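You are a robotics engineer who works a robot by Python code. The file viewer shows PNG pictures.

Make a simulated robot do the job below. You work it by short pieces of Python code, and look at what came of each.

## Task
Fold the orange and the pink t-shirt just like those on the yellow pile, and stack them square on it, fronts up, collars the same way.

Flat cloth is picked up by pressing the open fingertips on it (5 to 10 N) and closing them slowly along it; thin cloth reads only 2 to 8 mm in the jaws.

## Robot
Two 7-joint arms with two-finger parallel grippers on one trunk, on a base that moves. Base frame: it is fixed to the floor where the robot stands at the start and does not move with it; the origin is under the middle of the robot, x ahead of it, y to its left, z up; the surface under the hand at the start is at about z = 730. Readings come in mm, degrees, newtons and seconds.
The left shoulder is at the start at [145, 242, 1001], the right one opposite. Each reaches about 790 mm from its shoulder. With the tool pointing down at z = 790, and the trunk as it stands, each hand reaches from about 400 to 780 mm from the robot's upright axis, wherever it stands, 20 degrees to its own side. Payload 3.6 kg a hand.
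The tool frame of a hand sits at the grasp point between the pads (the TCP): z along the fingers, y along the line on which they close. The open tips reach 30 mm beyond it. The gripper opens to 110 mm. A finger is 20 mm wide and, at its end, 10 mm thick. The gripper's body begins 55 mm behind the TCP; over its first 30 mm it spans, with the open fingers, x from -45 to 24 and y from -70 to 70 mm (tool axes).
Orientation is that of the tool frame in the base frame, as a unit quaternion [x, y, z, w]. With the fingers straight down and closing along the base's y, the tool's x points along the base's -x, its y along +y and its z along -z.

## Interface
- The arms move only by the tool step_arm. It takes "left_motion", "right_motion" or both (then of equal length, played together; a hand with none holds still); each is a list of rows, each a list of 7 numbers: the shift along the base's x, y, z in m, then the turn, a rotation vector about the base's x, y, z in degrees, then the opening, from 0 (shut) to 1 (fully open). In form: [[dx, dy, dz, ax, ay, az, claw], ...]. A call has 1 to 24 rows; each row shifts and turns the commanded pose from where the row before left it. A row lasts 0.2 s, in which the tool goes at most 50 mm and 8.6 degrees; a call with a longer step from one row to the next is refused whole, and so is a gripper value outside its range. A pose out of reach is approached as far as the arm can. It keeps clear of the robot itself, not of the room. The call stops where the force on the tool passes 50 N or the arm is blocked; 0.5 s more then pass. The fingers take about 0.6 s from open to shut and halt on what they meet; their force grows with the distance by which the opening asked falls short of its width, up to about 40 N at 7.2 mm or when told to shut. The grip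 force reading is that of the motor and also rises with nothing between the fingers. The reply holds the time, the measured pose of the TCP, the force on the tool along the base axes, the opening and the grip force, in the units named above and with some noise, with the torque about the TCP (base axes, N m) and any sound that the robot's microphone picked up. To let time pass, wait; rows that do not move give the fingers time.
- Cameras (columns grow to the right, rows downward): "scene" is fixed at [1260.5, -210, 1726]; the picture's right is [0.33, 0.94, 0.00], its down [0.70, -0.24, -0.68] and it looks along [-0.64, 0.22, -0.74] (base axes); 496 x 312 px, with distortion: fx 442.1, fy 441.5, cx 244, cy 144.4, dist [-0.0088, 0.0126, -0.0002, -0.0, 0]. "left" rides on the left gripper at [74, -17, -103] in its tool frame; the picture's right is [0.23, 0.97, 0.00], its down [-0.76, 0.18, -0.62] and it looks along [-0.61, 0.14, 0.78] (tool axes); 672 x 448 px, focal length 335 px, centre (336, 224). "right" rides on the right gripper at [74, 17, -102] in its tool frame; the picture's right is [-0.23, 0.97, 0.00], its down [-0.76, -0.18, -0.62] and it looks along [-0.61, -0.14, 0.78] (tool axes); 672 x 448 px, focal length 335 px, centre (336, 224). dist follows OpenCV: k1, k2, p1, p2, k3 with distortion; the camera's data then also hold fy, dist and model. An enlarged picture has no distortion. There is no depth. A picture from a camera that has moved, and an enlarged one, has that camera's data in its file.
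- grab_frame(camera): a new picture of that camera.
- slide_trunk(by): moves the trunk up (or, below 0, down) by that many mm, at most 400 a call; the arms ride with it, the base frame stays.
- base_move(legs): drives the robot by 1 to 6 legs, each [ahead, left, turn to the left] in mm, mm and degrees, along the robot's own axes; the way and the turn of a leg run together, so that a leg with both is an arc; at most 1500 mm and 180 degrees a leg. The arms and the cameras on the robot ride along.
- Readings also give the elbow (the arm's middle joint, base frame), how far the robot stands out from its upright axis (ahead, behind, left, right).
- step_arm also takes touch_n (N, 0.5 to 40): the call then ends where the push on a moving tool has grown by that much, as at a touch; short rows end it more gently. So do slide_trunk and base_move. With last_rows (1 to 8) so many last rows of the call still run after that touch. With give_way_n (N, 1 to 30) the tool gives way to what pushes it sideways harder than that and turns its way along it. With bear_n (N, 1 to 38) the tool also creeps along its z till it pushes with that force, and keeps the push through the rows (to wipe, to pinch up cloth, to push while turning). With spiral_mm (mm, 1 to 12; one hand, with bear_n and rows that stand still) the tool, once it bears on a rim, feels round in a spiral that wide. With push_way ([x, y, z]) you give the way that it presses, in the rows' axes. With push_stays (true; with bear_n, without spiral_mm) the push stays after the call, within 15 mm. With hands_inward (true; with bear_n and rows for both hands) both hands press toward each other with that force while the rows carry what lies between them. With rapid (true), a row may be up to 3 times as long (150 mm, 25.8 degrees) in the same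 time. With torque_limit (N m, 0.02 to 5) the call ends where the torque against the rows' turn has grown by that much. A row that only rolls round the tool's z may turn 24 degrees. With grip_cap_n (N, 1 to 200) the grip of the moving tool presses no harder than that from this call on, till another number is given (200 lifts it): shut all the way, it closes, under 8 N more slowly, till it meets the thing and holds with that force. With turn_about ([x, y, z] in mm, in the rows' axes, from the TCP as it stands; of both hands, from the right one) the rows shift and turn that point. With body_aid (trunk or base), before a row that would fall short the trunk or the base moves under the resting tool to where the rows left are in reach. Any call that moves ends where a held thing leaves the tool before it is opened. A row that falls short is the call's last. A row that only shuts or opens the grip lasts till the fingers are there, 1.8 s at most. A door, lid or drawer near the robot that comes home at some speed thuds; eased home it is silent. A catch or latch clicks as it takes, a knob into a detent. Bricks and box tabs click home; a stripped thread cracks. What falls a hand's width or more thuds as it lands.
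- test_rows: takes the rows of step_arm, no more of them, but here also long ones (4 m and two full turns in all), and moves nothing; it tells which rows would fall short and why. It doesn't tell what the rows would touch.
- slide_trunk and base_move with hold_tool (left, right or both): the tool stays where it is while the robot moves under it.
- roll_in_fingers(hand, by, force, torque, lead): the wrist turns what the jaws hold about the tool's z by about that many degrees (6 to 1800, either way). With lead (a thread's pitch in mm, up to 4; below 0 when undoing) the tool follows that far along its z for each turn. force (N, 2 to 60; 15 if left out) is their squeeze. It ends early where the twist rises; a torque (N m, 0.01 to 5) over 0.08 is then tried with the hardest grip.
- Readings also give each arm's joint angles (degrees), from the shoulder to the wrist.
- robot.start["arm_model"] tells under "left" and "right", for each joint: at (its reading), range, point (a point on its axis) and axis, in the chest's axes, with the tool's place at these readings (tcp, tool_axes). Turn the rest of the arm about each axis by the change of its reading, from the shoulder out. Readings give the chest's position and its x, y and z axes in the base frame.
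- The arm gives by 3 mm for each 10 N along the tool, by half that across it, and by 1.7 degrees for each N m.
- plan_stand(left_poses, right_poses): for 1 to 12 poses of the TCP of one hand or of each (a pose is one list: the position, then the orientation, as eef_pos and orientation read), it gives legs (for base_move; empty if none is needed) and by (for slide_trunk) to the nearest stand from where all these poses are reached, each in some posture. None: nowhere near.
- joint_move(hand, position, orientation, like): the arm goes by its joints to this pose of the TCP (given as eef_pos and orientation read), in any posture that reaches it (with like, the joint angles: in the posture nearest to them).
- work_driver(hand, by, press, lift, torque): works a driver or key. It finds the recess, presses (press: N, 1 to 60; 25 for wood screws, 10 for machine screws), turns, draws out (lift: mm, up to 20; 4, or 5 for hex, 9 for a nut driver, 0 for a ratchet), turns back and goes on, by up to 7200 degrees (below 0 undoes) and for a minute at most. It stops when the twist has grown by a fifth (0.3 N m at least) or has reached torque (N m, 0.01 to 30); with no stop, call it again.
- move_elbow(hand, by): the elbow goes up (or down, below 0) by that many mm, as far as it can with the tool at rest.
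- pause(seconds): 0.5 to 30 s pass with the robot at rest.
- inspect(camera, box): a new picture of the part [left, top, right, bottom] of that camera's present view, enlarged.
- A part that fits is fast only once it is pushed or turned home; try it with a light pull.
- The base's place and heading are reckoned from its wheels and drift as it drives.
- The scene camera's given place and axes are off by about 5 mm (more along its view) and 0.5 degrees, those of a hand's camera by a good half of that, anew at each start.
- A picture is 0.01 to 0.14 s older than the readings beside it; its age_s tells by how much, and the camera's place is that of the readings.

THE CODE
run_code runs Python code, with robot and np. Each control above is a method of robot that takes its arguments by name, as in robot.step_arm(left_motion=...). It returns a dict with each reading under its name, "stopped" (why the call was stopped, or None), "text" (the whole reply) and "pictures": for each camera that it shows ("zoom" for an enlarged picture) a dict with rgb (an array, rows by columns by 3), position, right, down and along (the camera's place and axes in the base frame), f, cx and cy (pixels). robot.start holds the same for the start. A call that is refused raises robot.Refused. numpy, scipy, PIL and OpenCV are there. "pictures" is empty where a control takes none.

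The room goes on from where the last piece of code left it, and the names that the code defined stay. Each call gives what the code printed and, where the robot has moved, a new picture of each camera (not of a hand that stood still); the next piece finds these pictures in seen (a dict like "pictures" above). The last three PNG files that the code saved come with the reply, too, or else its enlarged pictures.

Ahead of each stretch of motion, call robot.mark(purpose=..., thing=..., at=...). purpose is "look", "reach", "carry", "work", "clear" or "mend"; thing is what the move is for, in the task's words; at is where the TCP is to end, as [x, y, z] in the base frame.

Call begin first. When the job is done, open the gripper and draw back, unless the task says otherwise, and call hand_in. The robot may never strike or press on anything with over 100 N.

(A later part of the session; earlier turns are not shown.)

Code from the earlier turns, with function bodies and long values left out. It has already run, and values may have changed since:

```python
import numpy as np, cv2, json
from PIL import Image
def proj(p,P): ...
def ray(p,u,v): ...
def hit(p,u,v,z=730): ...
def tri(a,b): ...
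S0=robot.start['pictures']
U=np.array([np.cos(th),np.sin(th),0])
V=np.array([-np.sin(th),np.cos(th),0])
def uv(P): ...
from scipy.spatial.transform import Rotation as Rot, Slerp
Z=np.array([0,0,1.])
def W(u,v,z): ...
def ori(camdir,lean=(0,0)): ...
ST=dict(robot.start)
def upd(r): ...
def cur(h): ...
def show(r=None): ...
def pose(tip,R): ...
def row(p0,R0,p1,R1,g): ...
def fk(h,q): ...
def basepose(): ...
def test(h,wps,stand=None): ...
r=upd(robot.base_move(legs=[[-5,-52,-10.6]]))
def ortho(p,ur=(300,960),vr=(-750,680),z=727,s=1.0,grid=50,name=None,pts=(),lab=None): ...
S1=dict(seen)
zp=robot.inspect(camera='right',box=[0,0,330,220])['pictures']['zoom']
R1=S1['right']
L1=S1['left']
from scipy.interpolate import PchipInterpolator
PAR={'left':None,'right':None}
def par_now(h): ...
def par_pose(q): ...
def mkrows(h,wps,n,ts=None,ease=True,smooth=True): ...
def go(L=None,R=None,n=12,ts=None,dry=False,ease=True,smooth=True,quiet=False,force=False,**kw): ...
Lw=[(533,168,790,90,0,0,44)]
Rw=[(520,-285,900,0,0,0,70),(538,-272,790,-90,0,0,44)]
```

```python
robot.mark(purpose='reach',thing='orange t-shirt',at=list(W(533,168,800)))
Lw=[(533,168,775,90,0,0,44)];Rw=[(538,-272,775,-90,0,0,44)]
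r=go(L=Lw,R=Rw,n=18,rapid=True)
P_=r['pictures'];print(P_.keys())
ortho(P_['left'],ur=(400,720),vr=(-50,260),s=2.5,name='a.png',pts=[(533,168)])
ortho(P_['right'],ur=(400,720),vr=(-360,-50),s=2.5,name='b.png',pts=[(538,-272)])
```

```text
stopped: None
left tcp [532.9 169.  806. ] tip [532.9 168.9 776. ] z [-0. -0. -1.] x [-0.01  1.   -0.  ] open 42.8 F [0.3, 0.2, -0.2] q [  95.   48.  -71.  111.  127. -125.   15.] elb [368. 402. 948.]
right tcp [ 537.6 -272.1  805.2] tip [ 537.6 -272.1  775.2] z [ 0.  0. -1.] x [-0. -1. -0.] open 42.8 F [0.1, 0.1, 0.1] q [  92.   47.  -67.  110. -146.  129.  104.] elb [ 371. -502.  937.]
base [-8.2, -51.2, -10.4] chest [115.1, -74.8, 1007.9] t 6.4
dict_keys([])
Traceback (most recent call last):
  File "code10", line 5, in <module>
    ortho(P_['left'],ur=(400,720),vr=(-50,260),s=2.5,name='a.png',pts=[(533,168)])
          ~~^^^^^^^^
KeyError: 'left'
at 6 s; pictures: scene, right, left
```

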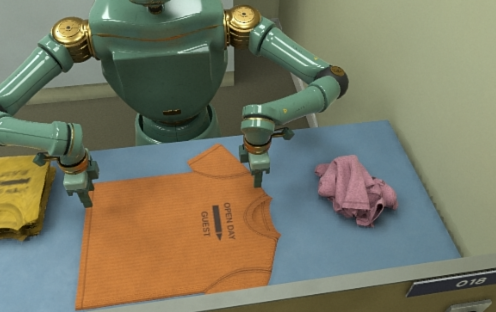

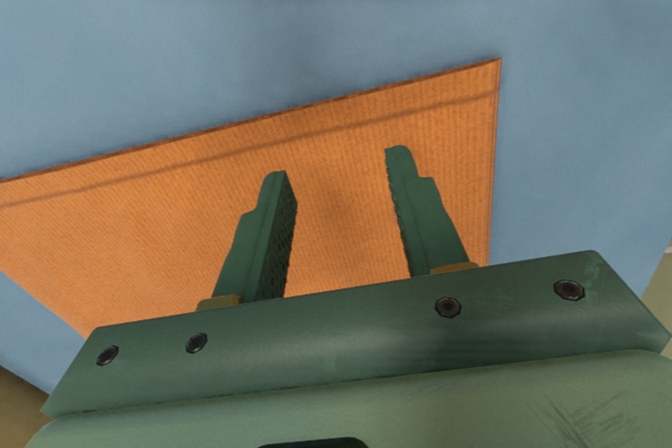

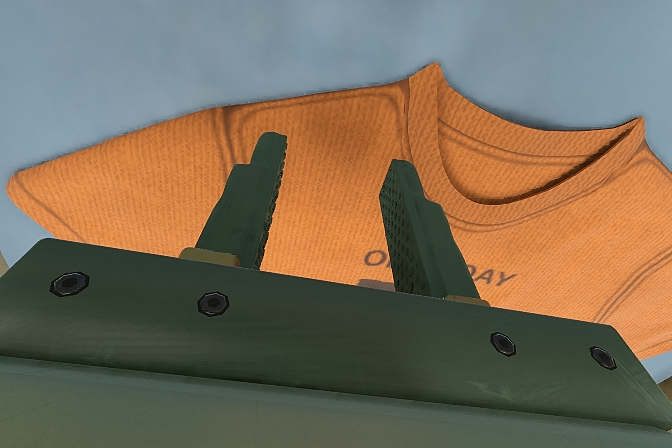

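```python
P_=dict(seen)
ortho(P_['left'],ur=(340,720),vr=(-50,260),s=2.2,name='a.png',pts=[(533,168)])
ortho(P_['right'],ur=(400,720),vr=(-360,-50),s=2.2,name='b.png',pts=[(538,-272)])
print(uv(tri((P_['left'],438,63),(L1,404,197))[0]),uv(tri((P_['left'],642,117),(L1,375,264))[0]),uv(tri((P_['right'],501,58),(R1,342,27))[0]))
```

```text
[574.34281075 212.8551682  722.73934819] [695.40405387 213.24804615 723.12870146] [ 453.7149366  -291.70815064  737.28195295]
at 6 s; pictures: a.png, b.png
```

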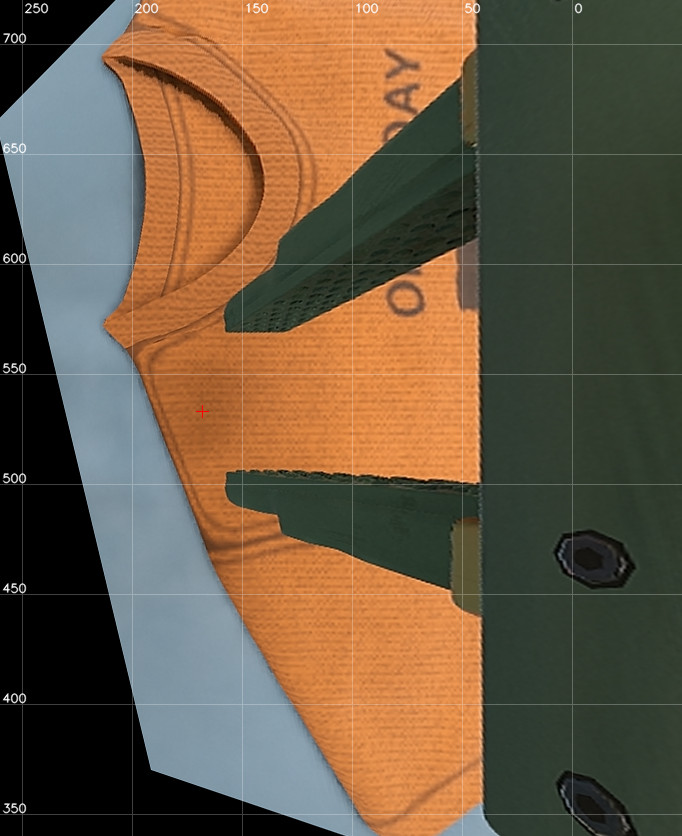

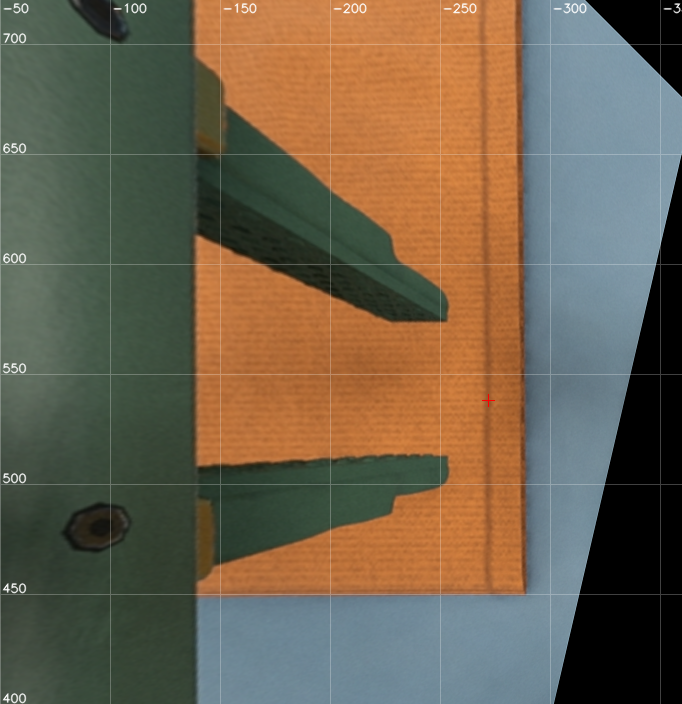

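```python
robot.mark(purpose='reach',thing='orange t-shirt',at=list(W(535,163,757)))
r=go(L=[(535,163,739)],R=[(534,-272,739)],n=4)
def still(n,g): return [[0,0,0,0,0,0,g/110]]*n
r=upd(robot.step_arm(left_motion=still(6,44),right_motion=still(6,44),bear_n=7));show(r);print(r['text'][:400])
```

```text
stopped: None
left tcp [535.2 162.2 769.1] tip [535.2 162.1 739.1] z [-0. -0. -1.] x [-0.01  1.   -0.  ] open 42.8 F [0.2, -0.1, -0.1] q [  89.   46.  -71.  110.  119. -121.   12.] elb [367. 396. 925.]
right tcp [ 533.6 -272.2  769.2] tip [ 533.6 -272.2  739.2] z [ 0.  0. -1.] x [-0. -1. -0.] open 42.8 F [0.0, 0.0, 0.1] q [  86.   47.  -67.  110. -147.  124.  106.] elb [ 364. -502.  917.]
base [-8.2, -51.2, -10.4] chest [115.2, -74.8, 1007.9] t 7.6
stopped: None
left tcp [534.7 162.7 762.1] tip [534.8 162.6 732.1] z [ 0. -0. -1.] x [-0.01  1.   -0.  ] open 42.8 F [1.6, -0.3, 8.3] q [  88.   46.  -70.  110.  117. -120.   11.] elb [365. 397. 920.]
right tcp [ 533.5 -272.   759.6] tip [ 533.5 -272.   729.6] z [ 0.  0. -1.] x [-0. -1. -0.] open 42.8 F [-0.3, -0.3, 8.1] q [  85.   46.  -67.  110. -148.  123.  106.] elb [ 362. -501.  911.]
base [-8.2, -51.2, -10.4] chest [114.1, -74.8, 1008.4] t 9.0
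time_s: 9.0
left_eef_pos: [555.6, 60.6, 762.1]
left_orientation: [0.768, 0.64, 0.0, 0.002]
left_ft_force: [1.6, -0.3, 8.3]
left_mean force: [0.71, -0.17, 3.17]
left_moment: [-0.06, 0.0, 0.02]
left_opening: 42.8
left_gripper_force: 0.0
left_joint angles: [87.8, 46.3, -70.4, 109.7, 117.4, -120.4, 11.1]
left_elbow: [432.2, 322.0, 920.0]
right_eef_pos: [473.7, -366.3, 759.6]
right_orientation: [-0.638
at 9 s; pictures: scene, right, left
```

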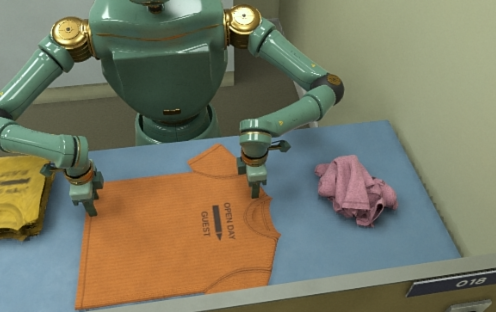

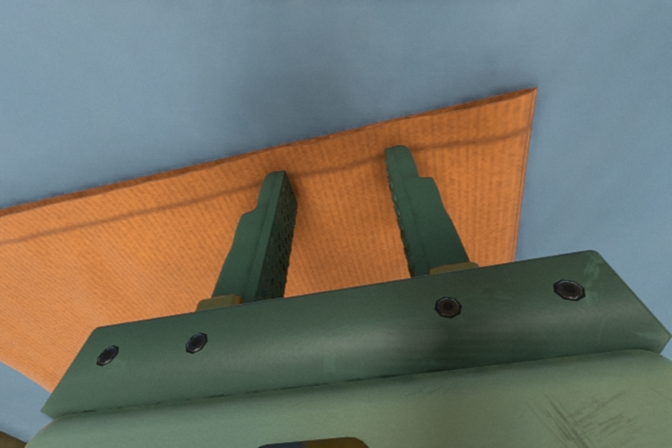

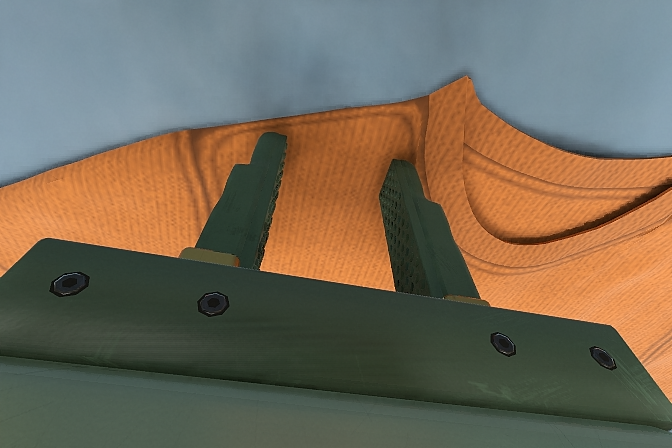

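```python
def closing(g0,n=8): return [[0,0,0,0,0,0,float(g/110)] for g in np.linspace(g0,0,n+1)[1:]]+[[0,0,0,0,0,0,0.]]
r=upd(robot.step_arm(left_motion=closing(44),right_motion=closing(44),bear_n=7));show(r)
PAR['left'][6]=0;PAR['right'][6]=0
a=robot.inspect(camera='right',box=[220,80,460,240]);a=robot.inspect(camera='left',box=[220,60,460,220])
```

```text
stopped: None
left tcp [534.4 162.4 762.2] tip [534.6 162.2 732.2] z [ 0.01 -0.01 -1.  ] x [ 0.    1.   -0.01] open 3.4 F [0.9, -0.4, 7.4] q [  88.   46.  -70.  110.  117. -120.   11.] elb [365. 397. 920.]
right tcp [ 533.4 -271.8  759.6] tip [ 533.5 -271.7  729.6] z [ 0.  0. -1.] x [-0. -1. -0.] open 3.4 F [-1.0, -0.3, 7.9] q [  85.   47.  -67.  110. -148.  123.  106.] elb [ 361. -502.  911.]
base [-8.2, -51.2, -10.4] chest [114.2, -74.8, 1008.3] t 12.6
at 13 s; pictures: scene, right, left, 036_zoom.png, 037_zoom.png
```

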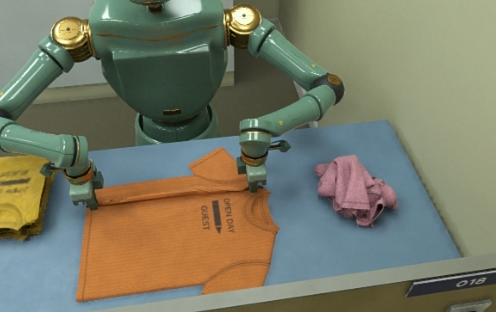

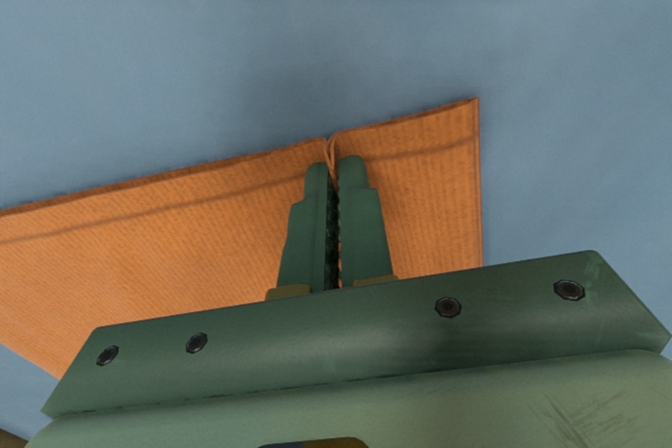

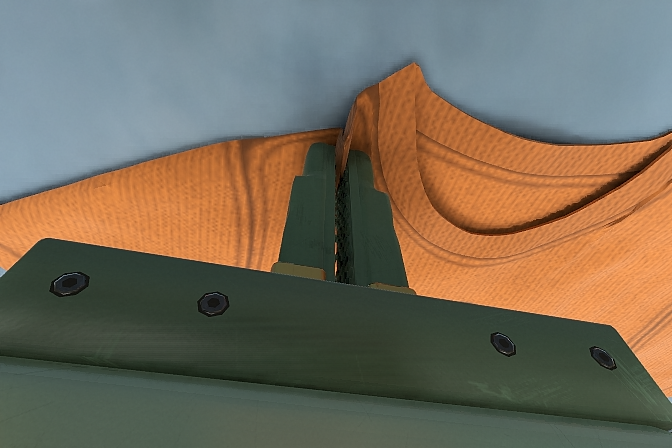

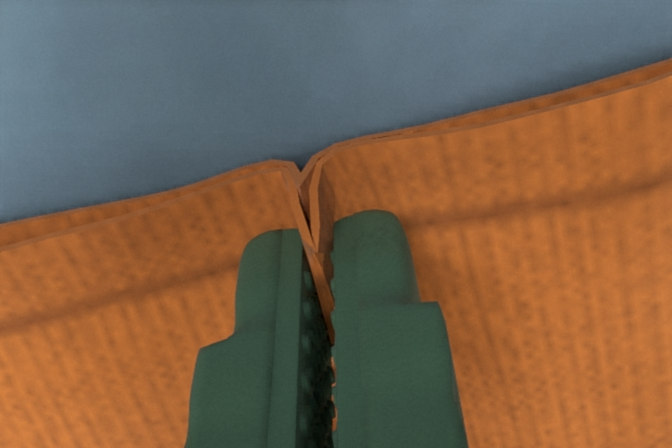

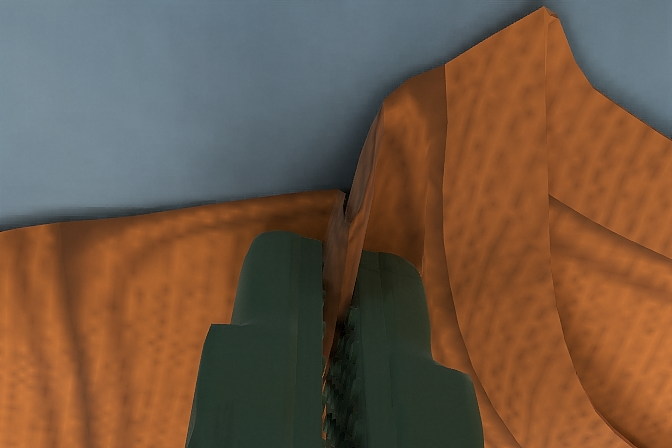

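```python
robot.mark(purpose='work',thing='orange t-shirt',at=list(W(680,165,955)))
Lw=[(555,164,785,90,0,0,0),(690,165,930,90,15,0,0)];Rw=[(554,-274,783,-90,0,0,0),(689,-275,928,-90,15,0,0)]
r=go(L=Lw,R=Rw,n=13)
```

```text
stopped: None
left tcp [683.3 165.1 955.6] tip [690.8 165.3 926.5] z [ 0.25  0.   -0.97] x [-0.  1.  0.] open 3.4 F [0.2, -1.3, -0.5] q [ 112.   30.  -64.   75.  122. -133.   -1.] elb [ 427.  325. 1019.]
right tcp [ 681.3 -274.3  953.9] tip [ 689.  -274.3  924.9] z [ 0.26  0.   -0.97] x [-0. -1. -0.] open 3.1 F [0.3, 1.2, -0.5] q [ 116.   33.  -72.   77. -144.  125.   88.] elb [ 419. -442. 1035.]
base [-8.2, -51.2, -10.4] chest [115.2, -75.0, 1007.7] t 15.7
at 16 s; pictures: scene, right, left
```

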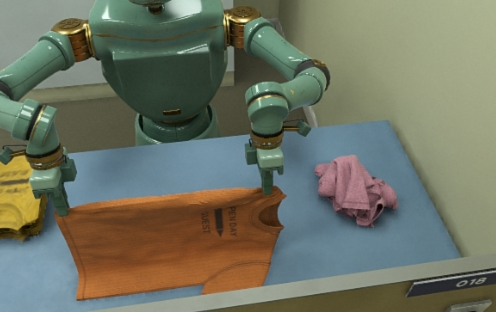

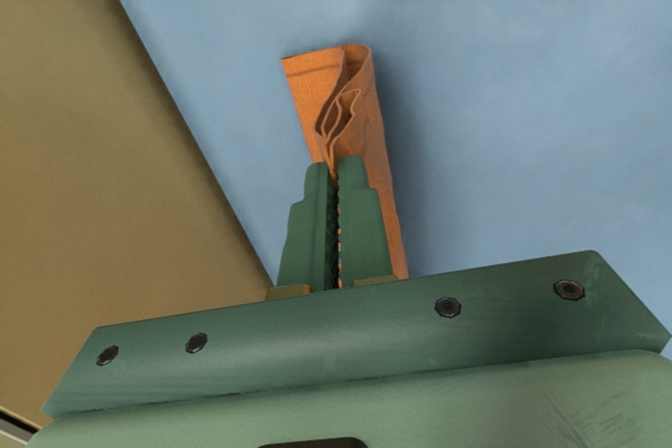

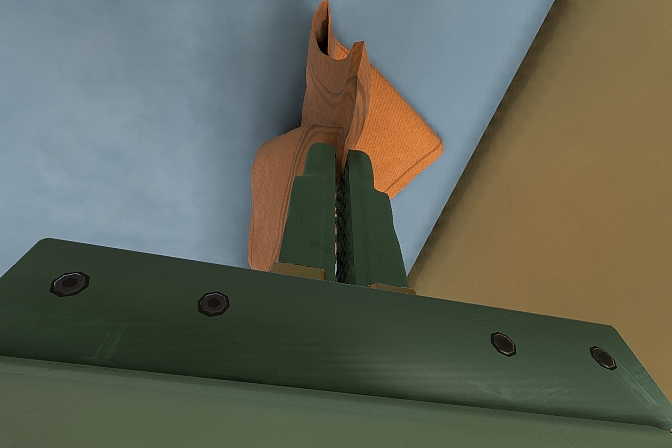

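```python
P_=dict(seen)
for z in (740,760,780,800): print(z,uv(hit(P_['left'],253,165,z)).round(),uv(hit(P_['left'],249,265,z)).round())
print('far sleeve',uv(hit(P_['left'],443,148,730)).round(),'far hem',uv(hit(P_['right'],281,58,730)).round(),uv(hit(P_['right'],370,47,735)).round())
a=robot.inspect(camera='right',box=[220,30,520,290]);a=robot.inspect(camera='left',box=[170,0,500,290])
```

```text
740 [674.  55. 740.] [680. -95. 740.]
760 [672.  67. 760.] [678. -74. 760.]
780 [669.  79. 780.] [675. -53. 780.]
800 [667.  90. 800.] [673. -31. 800.]
far sleeve [895.  93. 730.] far hem [ 793. -286.  730.] [ 706. -282.  735.]
at 17 s; pictures: 042_zoom.png, 043_zoom.png
```

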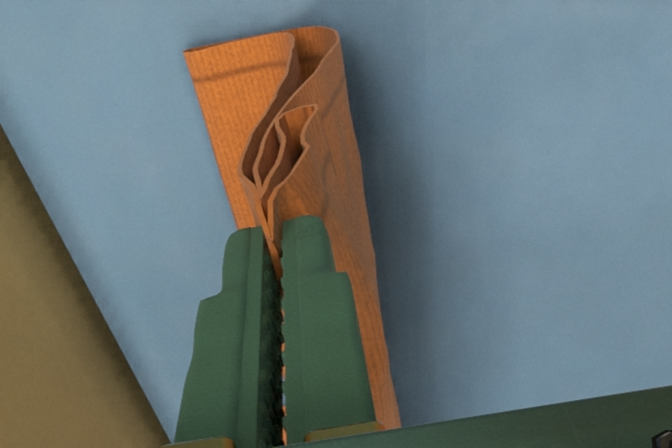

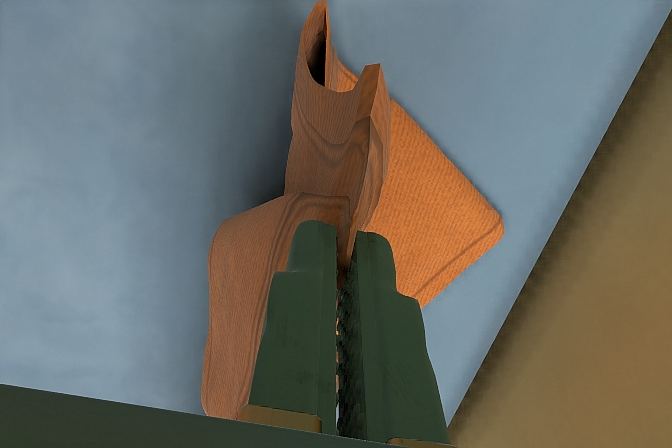

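```python
robot.mark(purpose='work',thing='orange t-shirt',at=list(W(476,165,772)))
Lw=[(625,165,880,90,18,0,0),(545,165,803,90,20,0,0),(488,165,745,90,20,0,0)];Rw=[(624,-275,878,-90,18,0,0),(544,-275,801,-90,20,0,0),(487,-275,743,-90,20,0,0)]
r=go(L=Lw,R=Rw,n=16)
```

```text
stopped: None
left tcp [476.6 165.2 773.6] tip [487.  165.2 745.5] z [ 0.35  0.   -0.94] x [-0.  1.  0.] open 3.4 F [0.4, -1.5, 0.4] q [  82.   57.  -69.  138.   95. -114.   23.] elb [317. 437. 917.]
right tcp [ 476.7 -275.2  771.2] tip [ 487.1 -275.3  743.1] z [ 0.35 -0.   -0.94] x [ 0.   -1.    0.01] open 3.1 F [0.2, 1.1, -0.3] q [  84.   59.  -73.  138. -159.  111.  129.] elb [ 315. -547.  927.]
base [-8.2, -51.2, -10.4] chest [114.9, -74.9, 1007.9] t 20.4
at 20 s; pictures: scene, right, left
```

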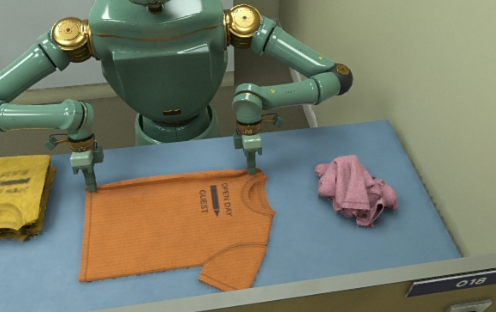

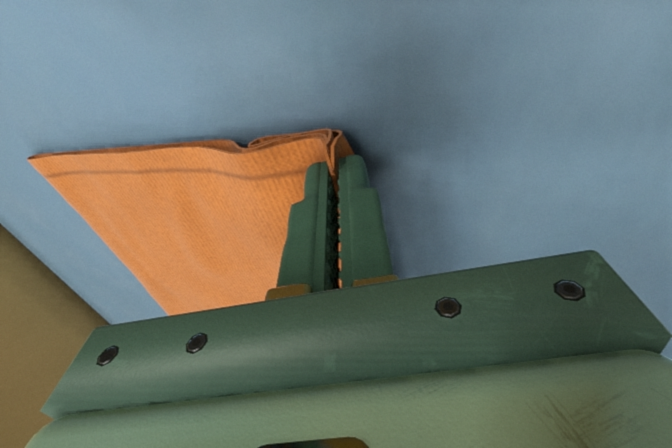

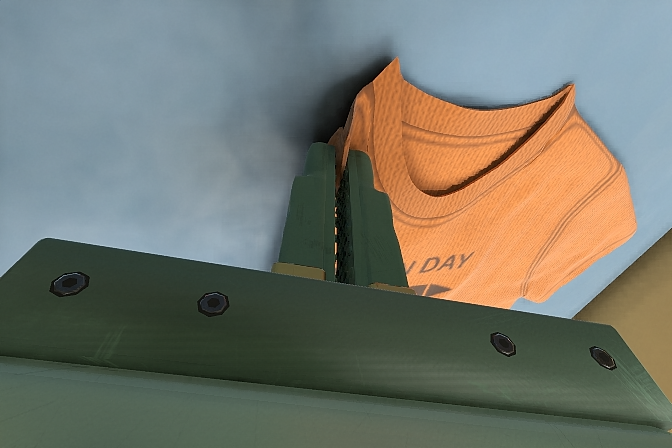

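```python
robot.mark(purpose='clear',thing='orange t-shirt',at=list(W(470,165,805)))
r=go(L=[(487,165,745,90,20,0,24)],R=[(487,-275,743,-90,20,0,24)],n=3,quiet=True)
robot.mark(purpose='reach',thing='orange t-shirt',at=list(W(660,165,810)))
Lw=[(474,165,772,90,15,0,26),(500,165,800,90,10,0,36),(660,163,785,90,0,0,44)];Rw=[(474,-275,770,-90,15,0,26),(500,-275,800,-90,10,0,36),(660,-272,785,-90,0,0,44)]
r=go(L=Lw,R=Rw,n=12)
def grab(c): return robot.grab_frame(camera=c)['pictures'][c]
def zoom(c,box): return robot.inspect(camera=c,box=list(box))['pictures']['zoom']
pl,pr=grab('left'),grab('right')
ortho(pl,ur=(420,880),vr=(-50,260),z=730,s=2.2,name='a.png')
ortho(pr,ur=(420,880),vr=(-360,-50),z=730,s=2.2,name='b.png')
ortho(zoom('scene',[60,150,300,301]),ur=(400,900),vr=(-360,260),z=728,s=1.8,name='c.png')
```

```text
stopped: None
left tcp [660.5 162.7 814.5] tip [660.4 162.7 784.5] z [-0. -0. -1.] x [ 0.  1. -0.] open 42.5 F [-0.1, 0.2, 0.1] q [  98.   30.  -67.   73.  121. -129.   -4.] elb [424. 321. 951.]
right tcp [ 660.3 -272.4  814.9] tip [ 660.3 -272.4  784.9] z [-0.  0. -1.] x [-0. -1. -0.] open 43.2 F [0.0, 0.2, -0.3] q [ 103.   32.  -77.   74. -139.  120.   90.] elb [ 422. -436.  974.]
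base [-8.2, -51.2, -10.4] chest [115.0, -75.0, 1008.2] t 24.2
at 24 s; pictures: scene, right, left, a.png, b.png, c.png
```

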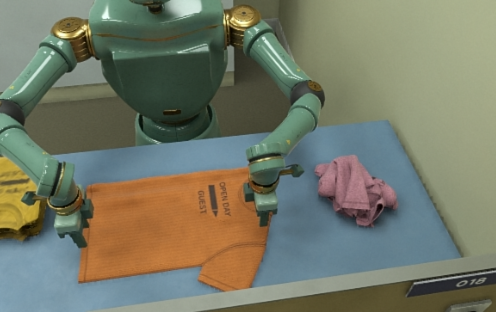

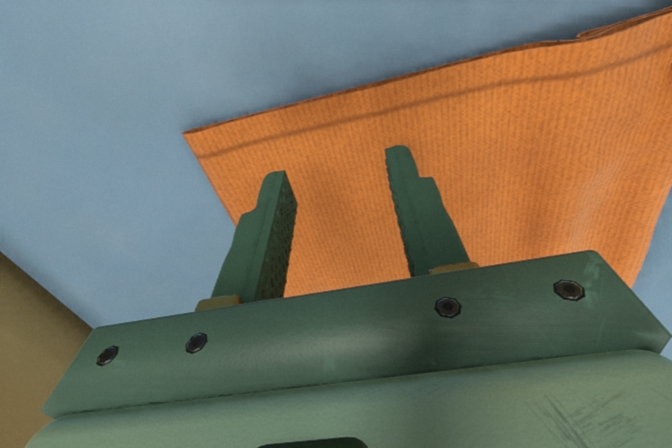

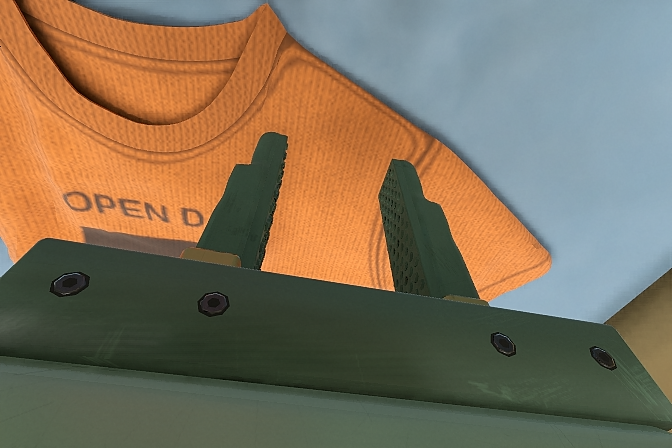

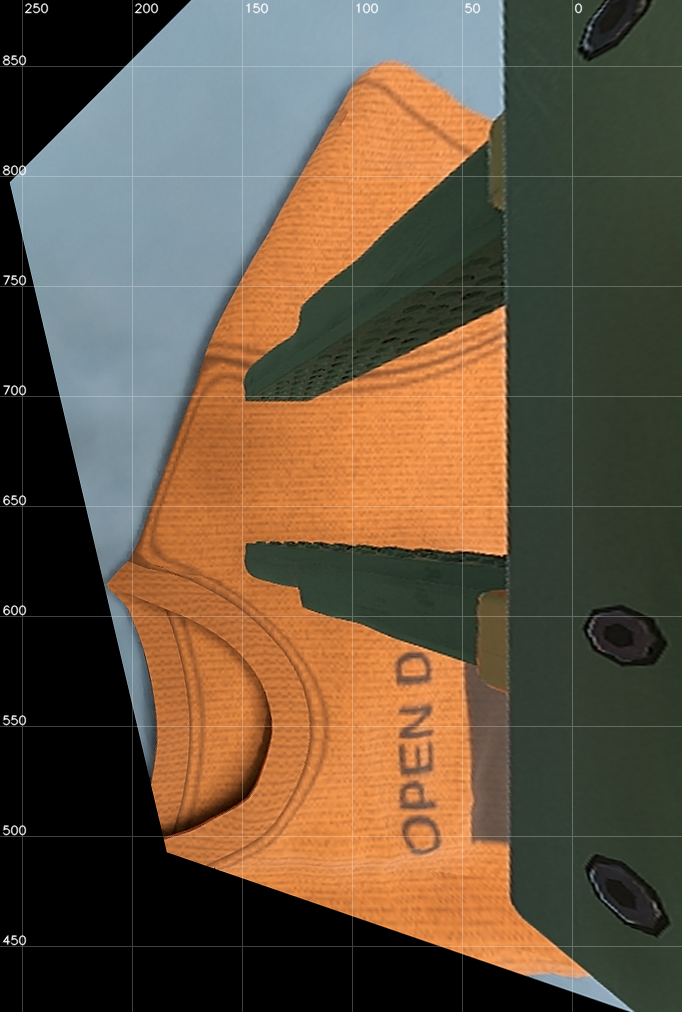

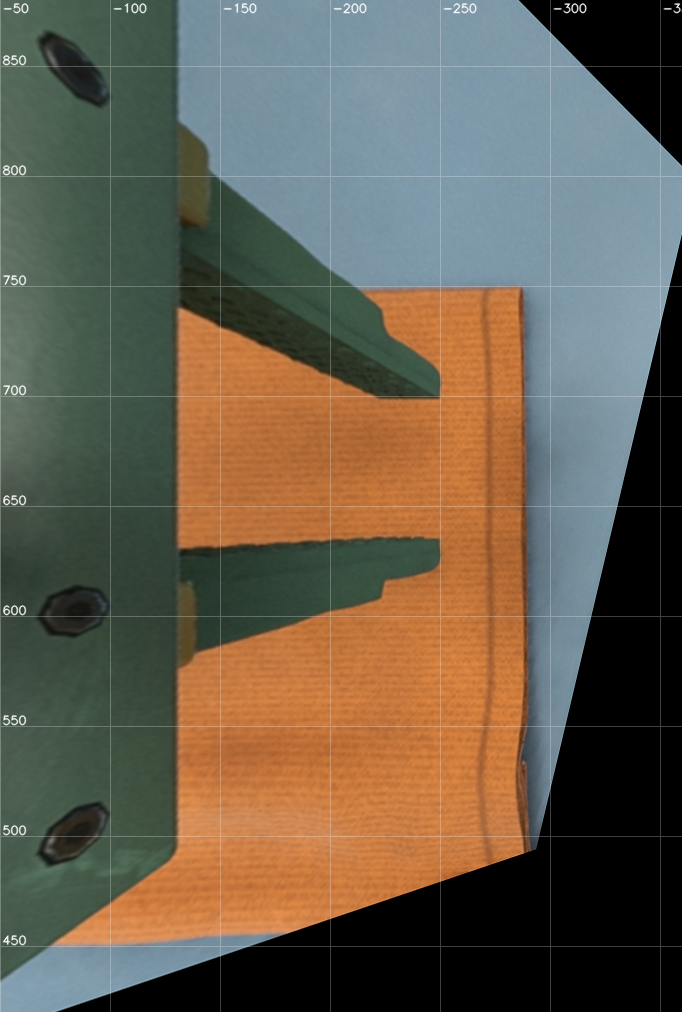

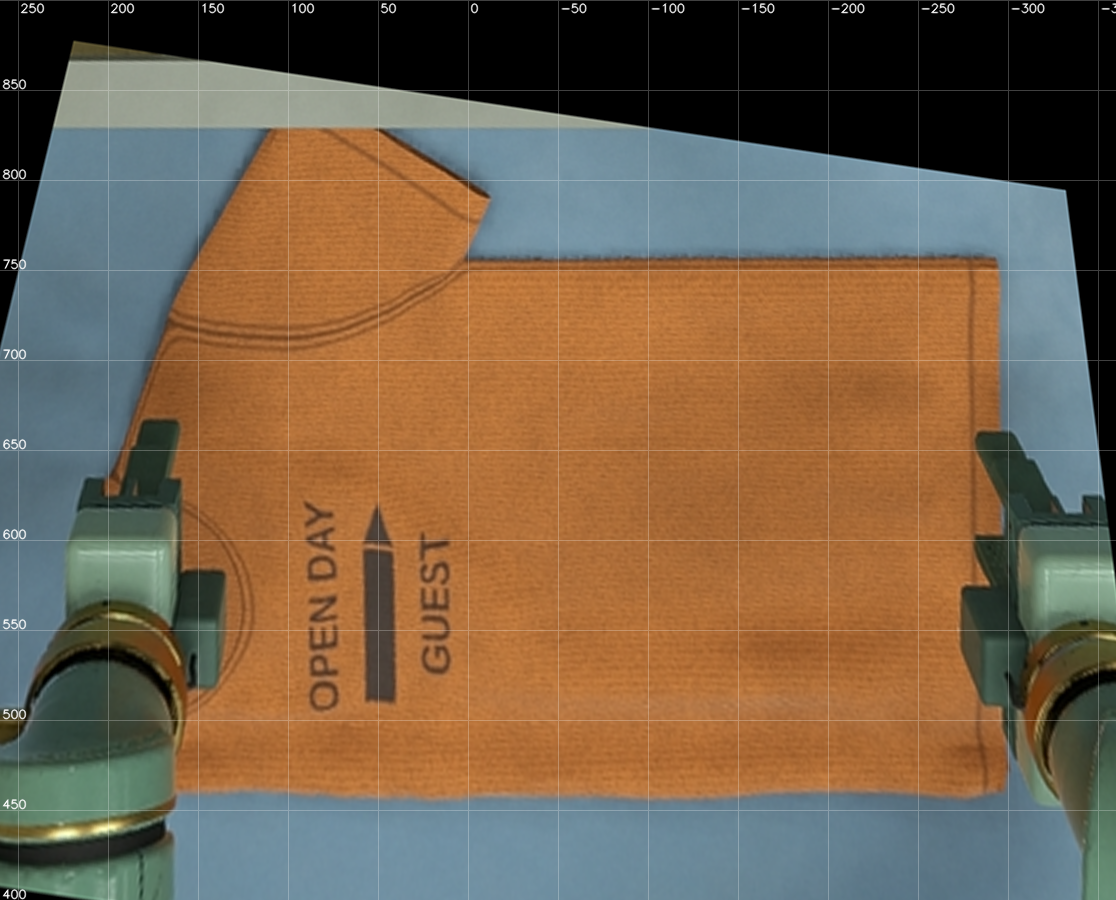

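```python
def pinch(L=None,R=None,g=44,f=7,n0=4,ns=4):
    r=go(L=L,R=R,n=n0,quiet=True)
    hs=[h for h,w in(('left',L),('right',R)) if w is not None]
    r=upd(robot.step_arm(**{h+'_motion':still(ns,g) for h in hs},bear_n=f))
    Fz=[ST[h+'_ft_force'][2] for h in hs]
    if min(Fz)<0.6*f:
        print('more',Fz); r=upd(robot.step_arm(**{h+'_motion':still(4,g) for h in hs},bear_n=f))
    r=upd(robot.step_arm(**{h+'_motion':closing(g) for h in hs},bear_n=f))
    for h in hs: PAR[h][6]=0
    show(r)
robot.mark(purpose='reach',thing='orange t-shirt',at=list(W(654,161,760)))
pinch(L=[(654,161,737)],R=[(657,-272,735)],n0=5)
a=zoom('right',[220,80,460,240]);a=zoom('left',[220,60,460,220])
```

```text
stopped: None
left tcp [653.5 160.6 762.6] tip [653.7 160.7 732.6] z [ 0.  0. -1.] x [-0.  1.  0.] open 3.7 F [-0.3, -0.1, 6.2] q [  91.   30.  -66.   75.  112. -122.   -8.] elb [415. 323. 919.]
right tcp [ 656.5 -271.3  758.4] tip [ 656.5 -271.2  728.4] z [-0.    0.01 -1.  ] x [-0.01 -1.   -0.01] open 5.1 F [-0.5, 1.1, 8.7] q [  96.   32.  -76.   74. -140.  113.   93.] elb [ 418. -436.  941.]
base [-8.2, -51.2, -10.4] chest [113.8, -74.5, 1008.8] t 34.7
at 35 s; pictures: scene, right, left, 059_zoom.png, 060_zoom.png
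```

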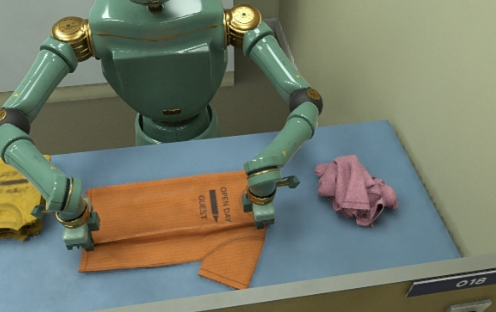

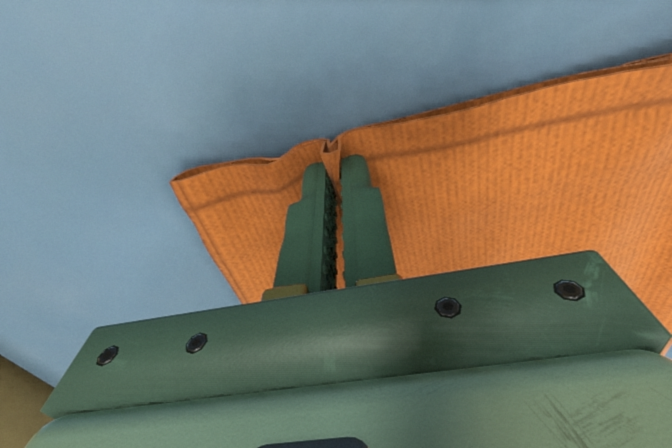

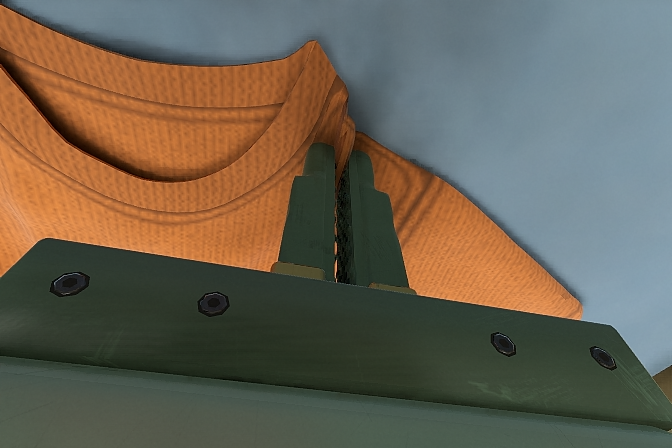

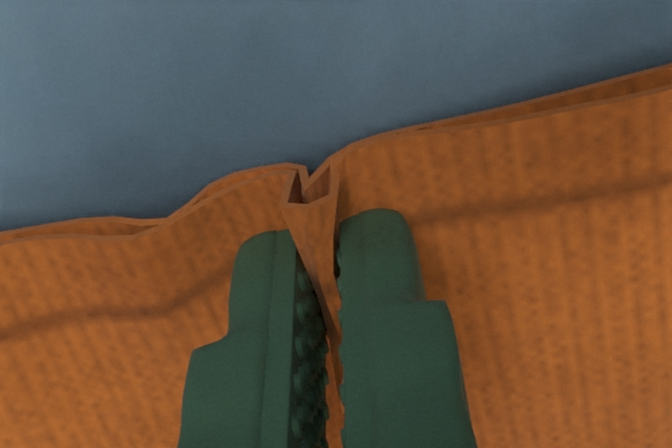

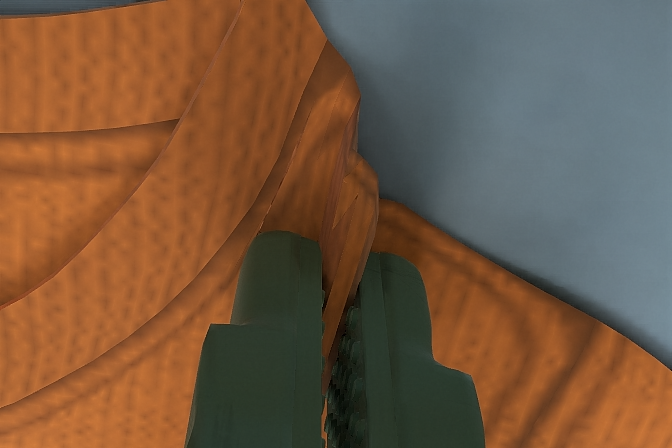

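```python
ortho(zoom('scene',[60,150,300,301]),ur=(400,900),vr=(-360,260),z=728,s=1.5,name='c.png')
robot.mark(purpose='work',thing='orange t-shirt',at=list(W(490,163,950)))
Lw=[(625,162,785,90,0,0,0),(560,163,865,90,-3,0,0),(490,163,921,90,-5,0,0)];Rw=[(627,-273,783,-90,0,0,0),(561,-274,863,-90,-3,0,0),(490,-274,919,-90,-5,0,0)]
r=go(L=Lw,R=Rw,n=13)
a=zoom('right',[170,0,560,290]);Image.fromarray(a['rgb']).save('a.png')
a=zoom('left',[170,0,560,290]);Image.fromarray(a['rgb']).save('b.png')
```

```text
stopped: None
left tcp [493.1 163.3 947.6] tip [490.3 163.2 917.7] z [-0.09 -0.   -1.  ] x [ 0.  1. -0.] open 3.7 F [-0.1, -0.6, -0.3] q [ 124.   48.  -82.  110.  160. -134.   26.] elb [ 366.  403. 1061.]
right tcp [ 493.1 -274.7  944.9] tip [ 490.4 -274.8  915. ] z [-0.09 -0.   -1.  ] x [-0. -1.  0.] open 3.4 F [0.3, 0.9, -0.2] q [ 118.   49.  -74.  111. -129.  143.  101.] elb [ 370. -509. 1038.]
base [-8.2, -51.2, -10.4] chest [114.8, -74.9, 1008.5] t 37.8
at 38 s; pictures: scene, right, left, c.png, a.png, b.png
```

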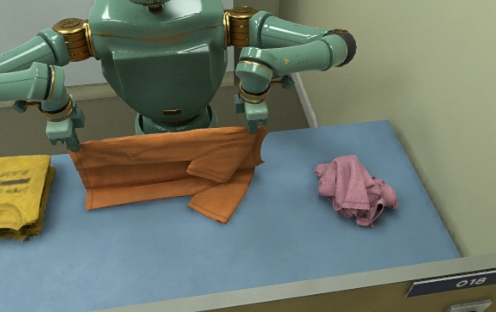

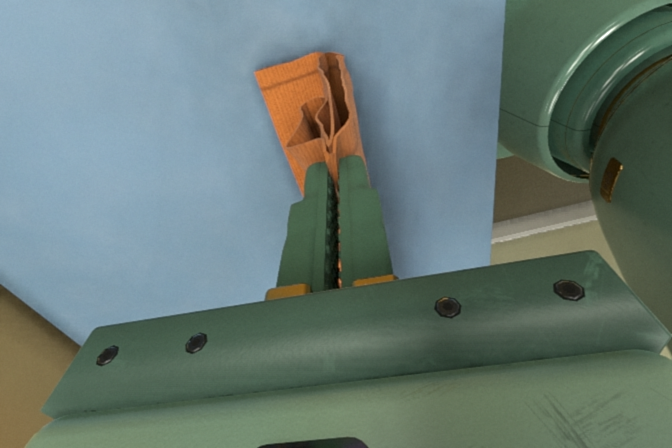

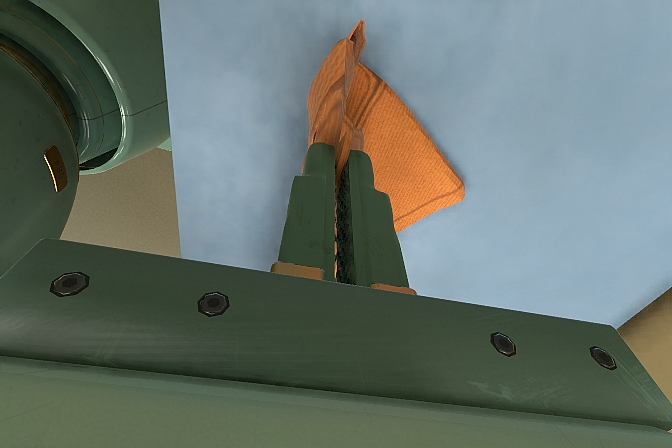

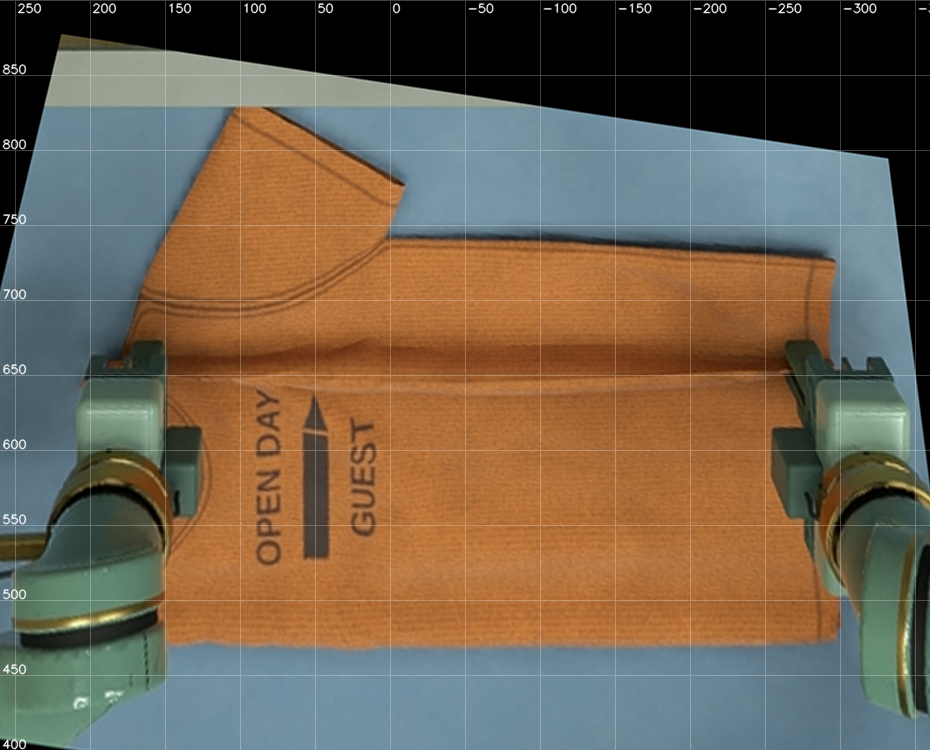

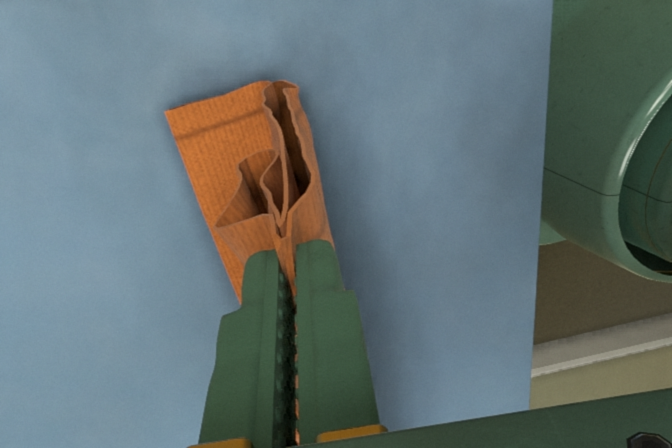

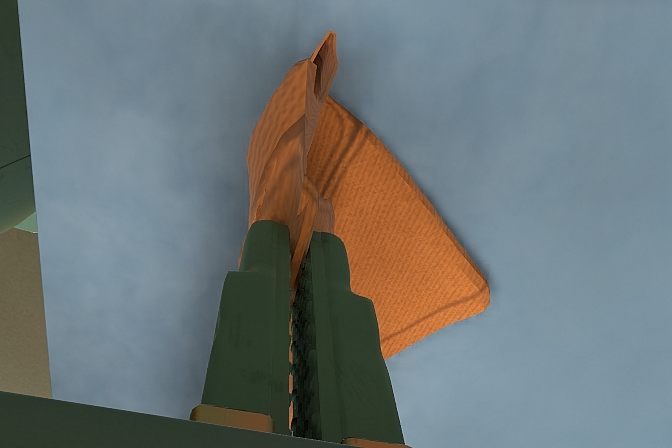

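```python
P_=dict(seen)
print('hem flap corner',uv(hit(P_['right'],254,72,730)).round(),'sleeve tip',uv(hit(P_['left'],465,196,730)).round(),'shoulder seam',uv(hit(P_['left'],384,83,730)).round())
a=zoom('scene',[60,105,290,240])
```

```text
hem flap corner [ 545. -288.  730.] sleeve tip [640.  68. 730.] shoulder seam [518. 158. 730.]
at 39 s; pictures: 068_zoom.png
```

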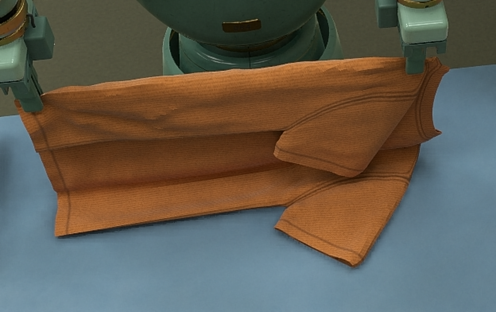

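```python
zs=a
zr=zoom('right',[250,60,380,180])
def epi(p,px,q,zs_=np.arange(730,900,20)):
    return [(int(z),uv(hit(p,*px,z)).round()[:2].tolist(),proj(q,hit(p,*px,z)).round().tolist()) for z in zs_]
for px in [(358,176),(276,157),(284,131),(38,152)]: print(px,epi(zs,px,zr))
```

```text
(358, 176) [(730, [508.0, 92.0], [536.0, 970.0]), (750, [524.0, 90.0], [507.0, 1017.0]), (770, [539.0, 89.0], [475.0, 1067.0]), (790, [555.0, 88.0], [441.0, 1121.0]), (810, [570.0, 87.0], [405.0, 1178.0]), (830, [585.0, 85.0], [366.0, 1240.0]), (850, [601.0, 84.0], [324.0, 1306.0]), (870, [616.0, 83.0], [280.0, 1377.0]), (890, [632.0, 81.0], [231.0, 1453.0])]
(276, 157) [(730, [460.0, -13.0], [617.0, 770.0]), (750, [476.0, -12.0], [584.0, 822.0]), (770, [493.0, -11.0], [548.0, 878.0]), (790, [509.0, -11.0], [510.0, 937.0]), (810, [526.0, -10.0], [469.0, 1001.0]), (830, [542.0, -9.0], [425.0, 1070.0]), (850, [558.0, -8.0], [378.0, 1143.0]), (870, [575.0, -7.0], [327.0, 1223.0]), (890, [591.0, -6.0], [272.0, 1309.0])]
(284, 131) [(730, [416.0, 1.0], [741.0, 769.0]), (750, [433.0, 1.0], [709.0, 821.0]), (770, [450.0, 2.0], [675.0, 876.0]), (790, [468.0, 2.0], [639.0, 934.0]), (810, [485.0, 3.0], [601.0, 997.0]), (830, [502.0, 3.0], [559.0, 1065.0]), (850, [520.0, 4.0], [515.0, 1138.0]), (870, [537.0, 5.0], [466.0, 1216.0]), (890, [554.0, 5.0], [414.0, 1301.0])]
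(38, 152) [(730, [404.0, -329.0], [685.0, -347.0]), (750, [421.0, -322.0], [627.0, -277.0]), (770, [439.0, -315.0], [564.0, -202.0]), (790, [456.0, -308.0], [496.0, -120.0]), (810, [474.0, -301.0], [421.0, -30.0]), (830, [491.0, -294.0], [338.0, 69.0]), (850, [509.0, -286.0], [247.0, 179.0]), (870, [526.0, -279.0], [145.0, 300.0]), (890, [544.0, -272.0], [32.0, 436.0])]
at 39 s; pictures: 069_zoom.png
```

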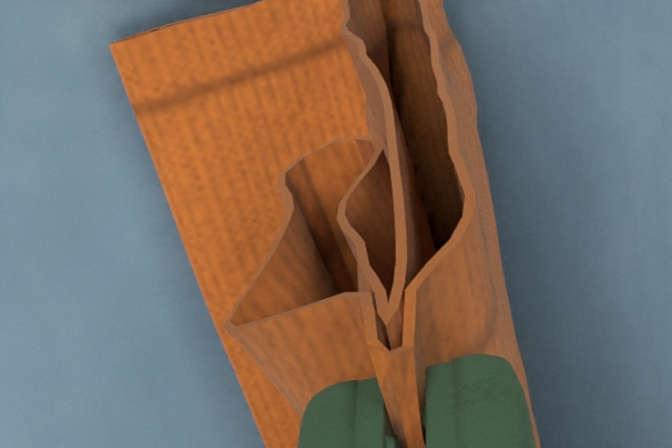

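```python
robot.mark(purpose='work',thing='orange t-shirt',at=list(W(645,163,775)))
Lw=[(462,163,905,90,-15,0,0),(460,163,888,90,-20,0,0),(490,163,876,90,-20,0,0),(530,163,848,90,-20,0,0)];Rw=[(465,-274,903,-90,-15,0,0),(463,-274,888,-90,-20,0,0),(490,-274,876,-90,-20,0,0),(530,-274,848,-90,-20,0,0)]
r=go(L=Lw,R=Rw,n=12)
a=zoom('scene',[60,105,290,240])
```

```text
Traceback (most recent call last):
  File "code22", line 3, in <module>
    r=go(L=Lw,R=Rw,n=12)
  File "code9", line 41, in go
    if 'fall short' in t and not force: raise Exception(t)
                                        ^^^^^^^^^^^^^^^^^^
Exception: left hand would fall short: row 5, 6 (row 5: joint 5 at its end (1 is at the shoulder); short by 7.0 mm and 3.0 degrees; another posture of the arm reaches the last pose; with body_aid the robot looks for a place from which the rows are in reach)
at 39 s; pictures: scene
```

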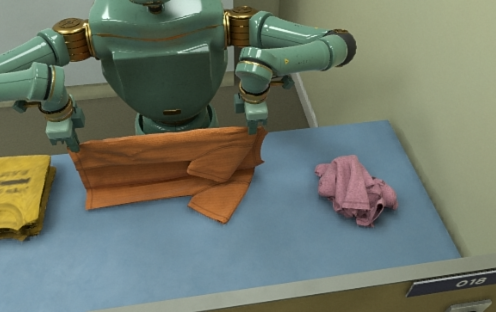

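```python
Lw=[(462,163,905,90,-8,0,0),(458,163,888,90,-11,0,0),(490,163,876,90,-13,0,0),(530,163,848,90,-15,0,0)];Rw=[(465,-274,903,-90,-8,0,0),(461,-274,888,-90,-11,0,0),(490,-274,876,-90,-13,0,0),(530,-274,848,-90,-15,0,0)]
r=go(L=Lw,R=Rw,n=12)
a=zoom('scene',[60,105,290,240])
```

```text
stopped: None
left tcp [537.5 162.7 875.8] tip [529.7 162.7 846.8] z [-0.26 -0.   -0.97] x [ 0.  1. -0.] open 3.7 F [0.4, -0.2, 0.1] q [ 114.   42.  -85.   96.  156. -134.   16.] elb [ 395.  377. 1021.]
right tcp [ 537.8 -274.5  876.1] tip [ 530.  -274.5  847.1] z [-0.26  0.   -0.97] x [ 0. -1. -0.] open 3.4 F [0.2, 0.8, 0.0] q [ 111.   43.  -81.   96. -129.  139.   93.] elb [ 394. -484. 1010.]
base [-8.2, -51.2, -10.4] chest [114.7, -74.8, 1008.5] t 42.2
at 42 s; pictures: scene, right, left, 074_zoom.png
```

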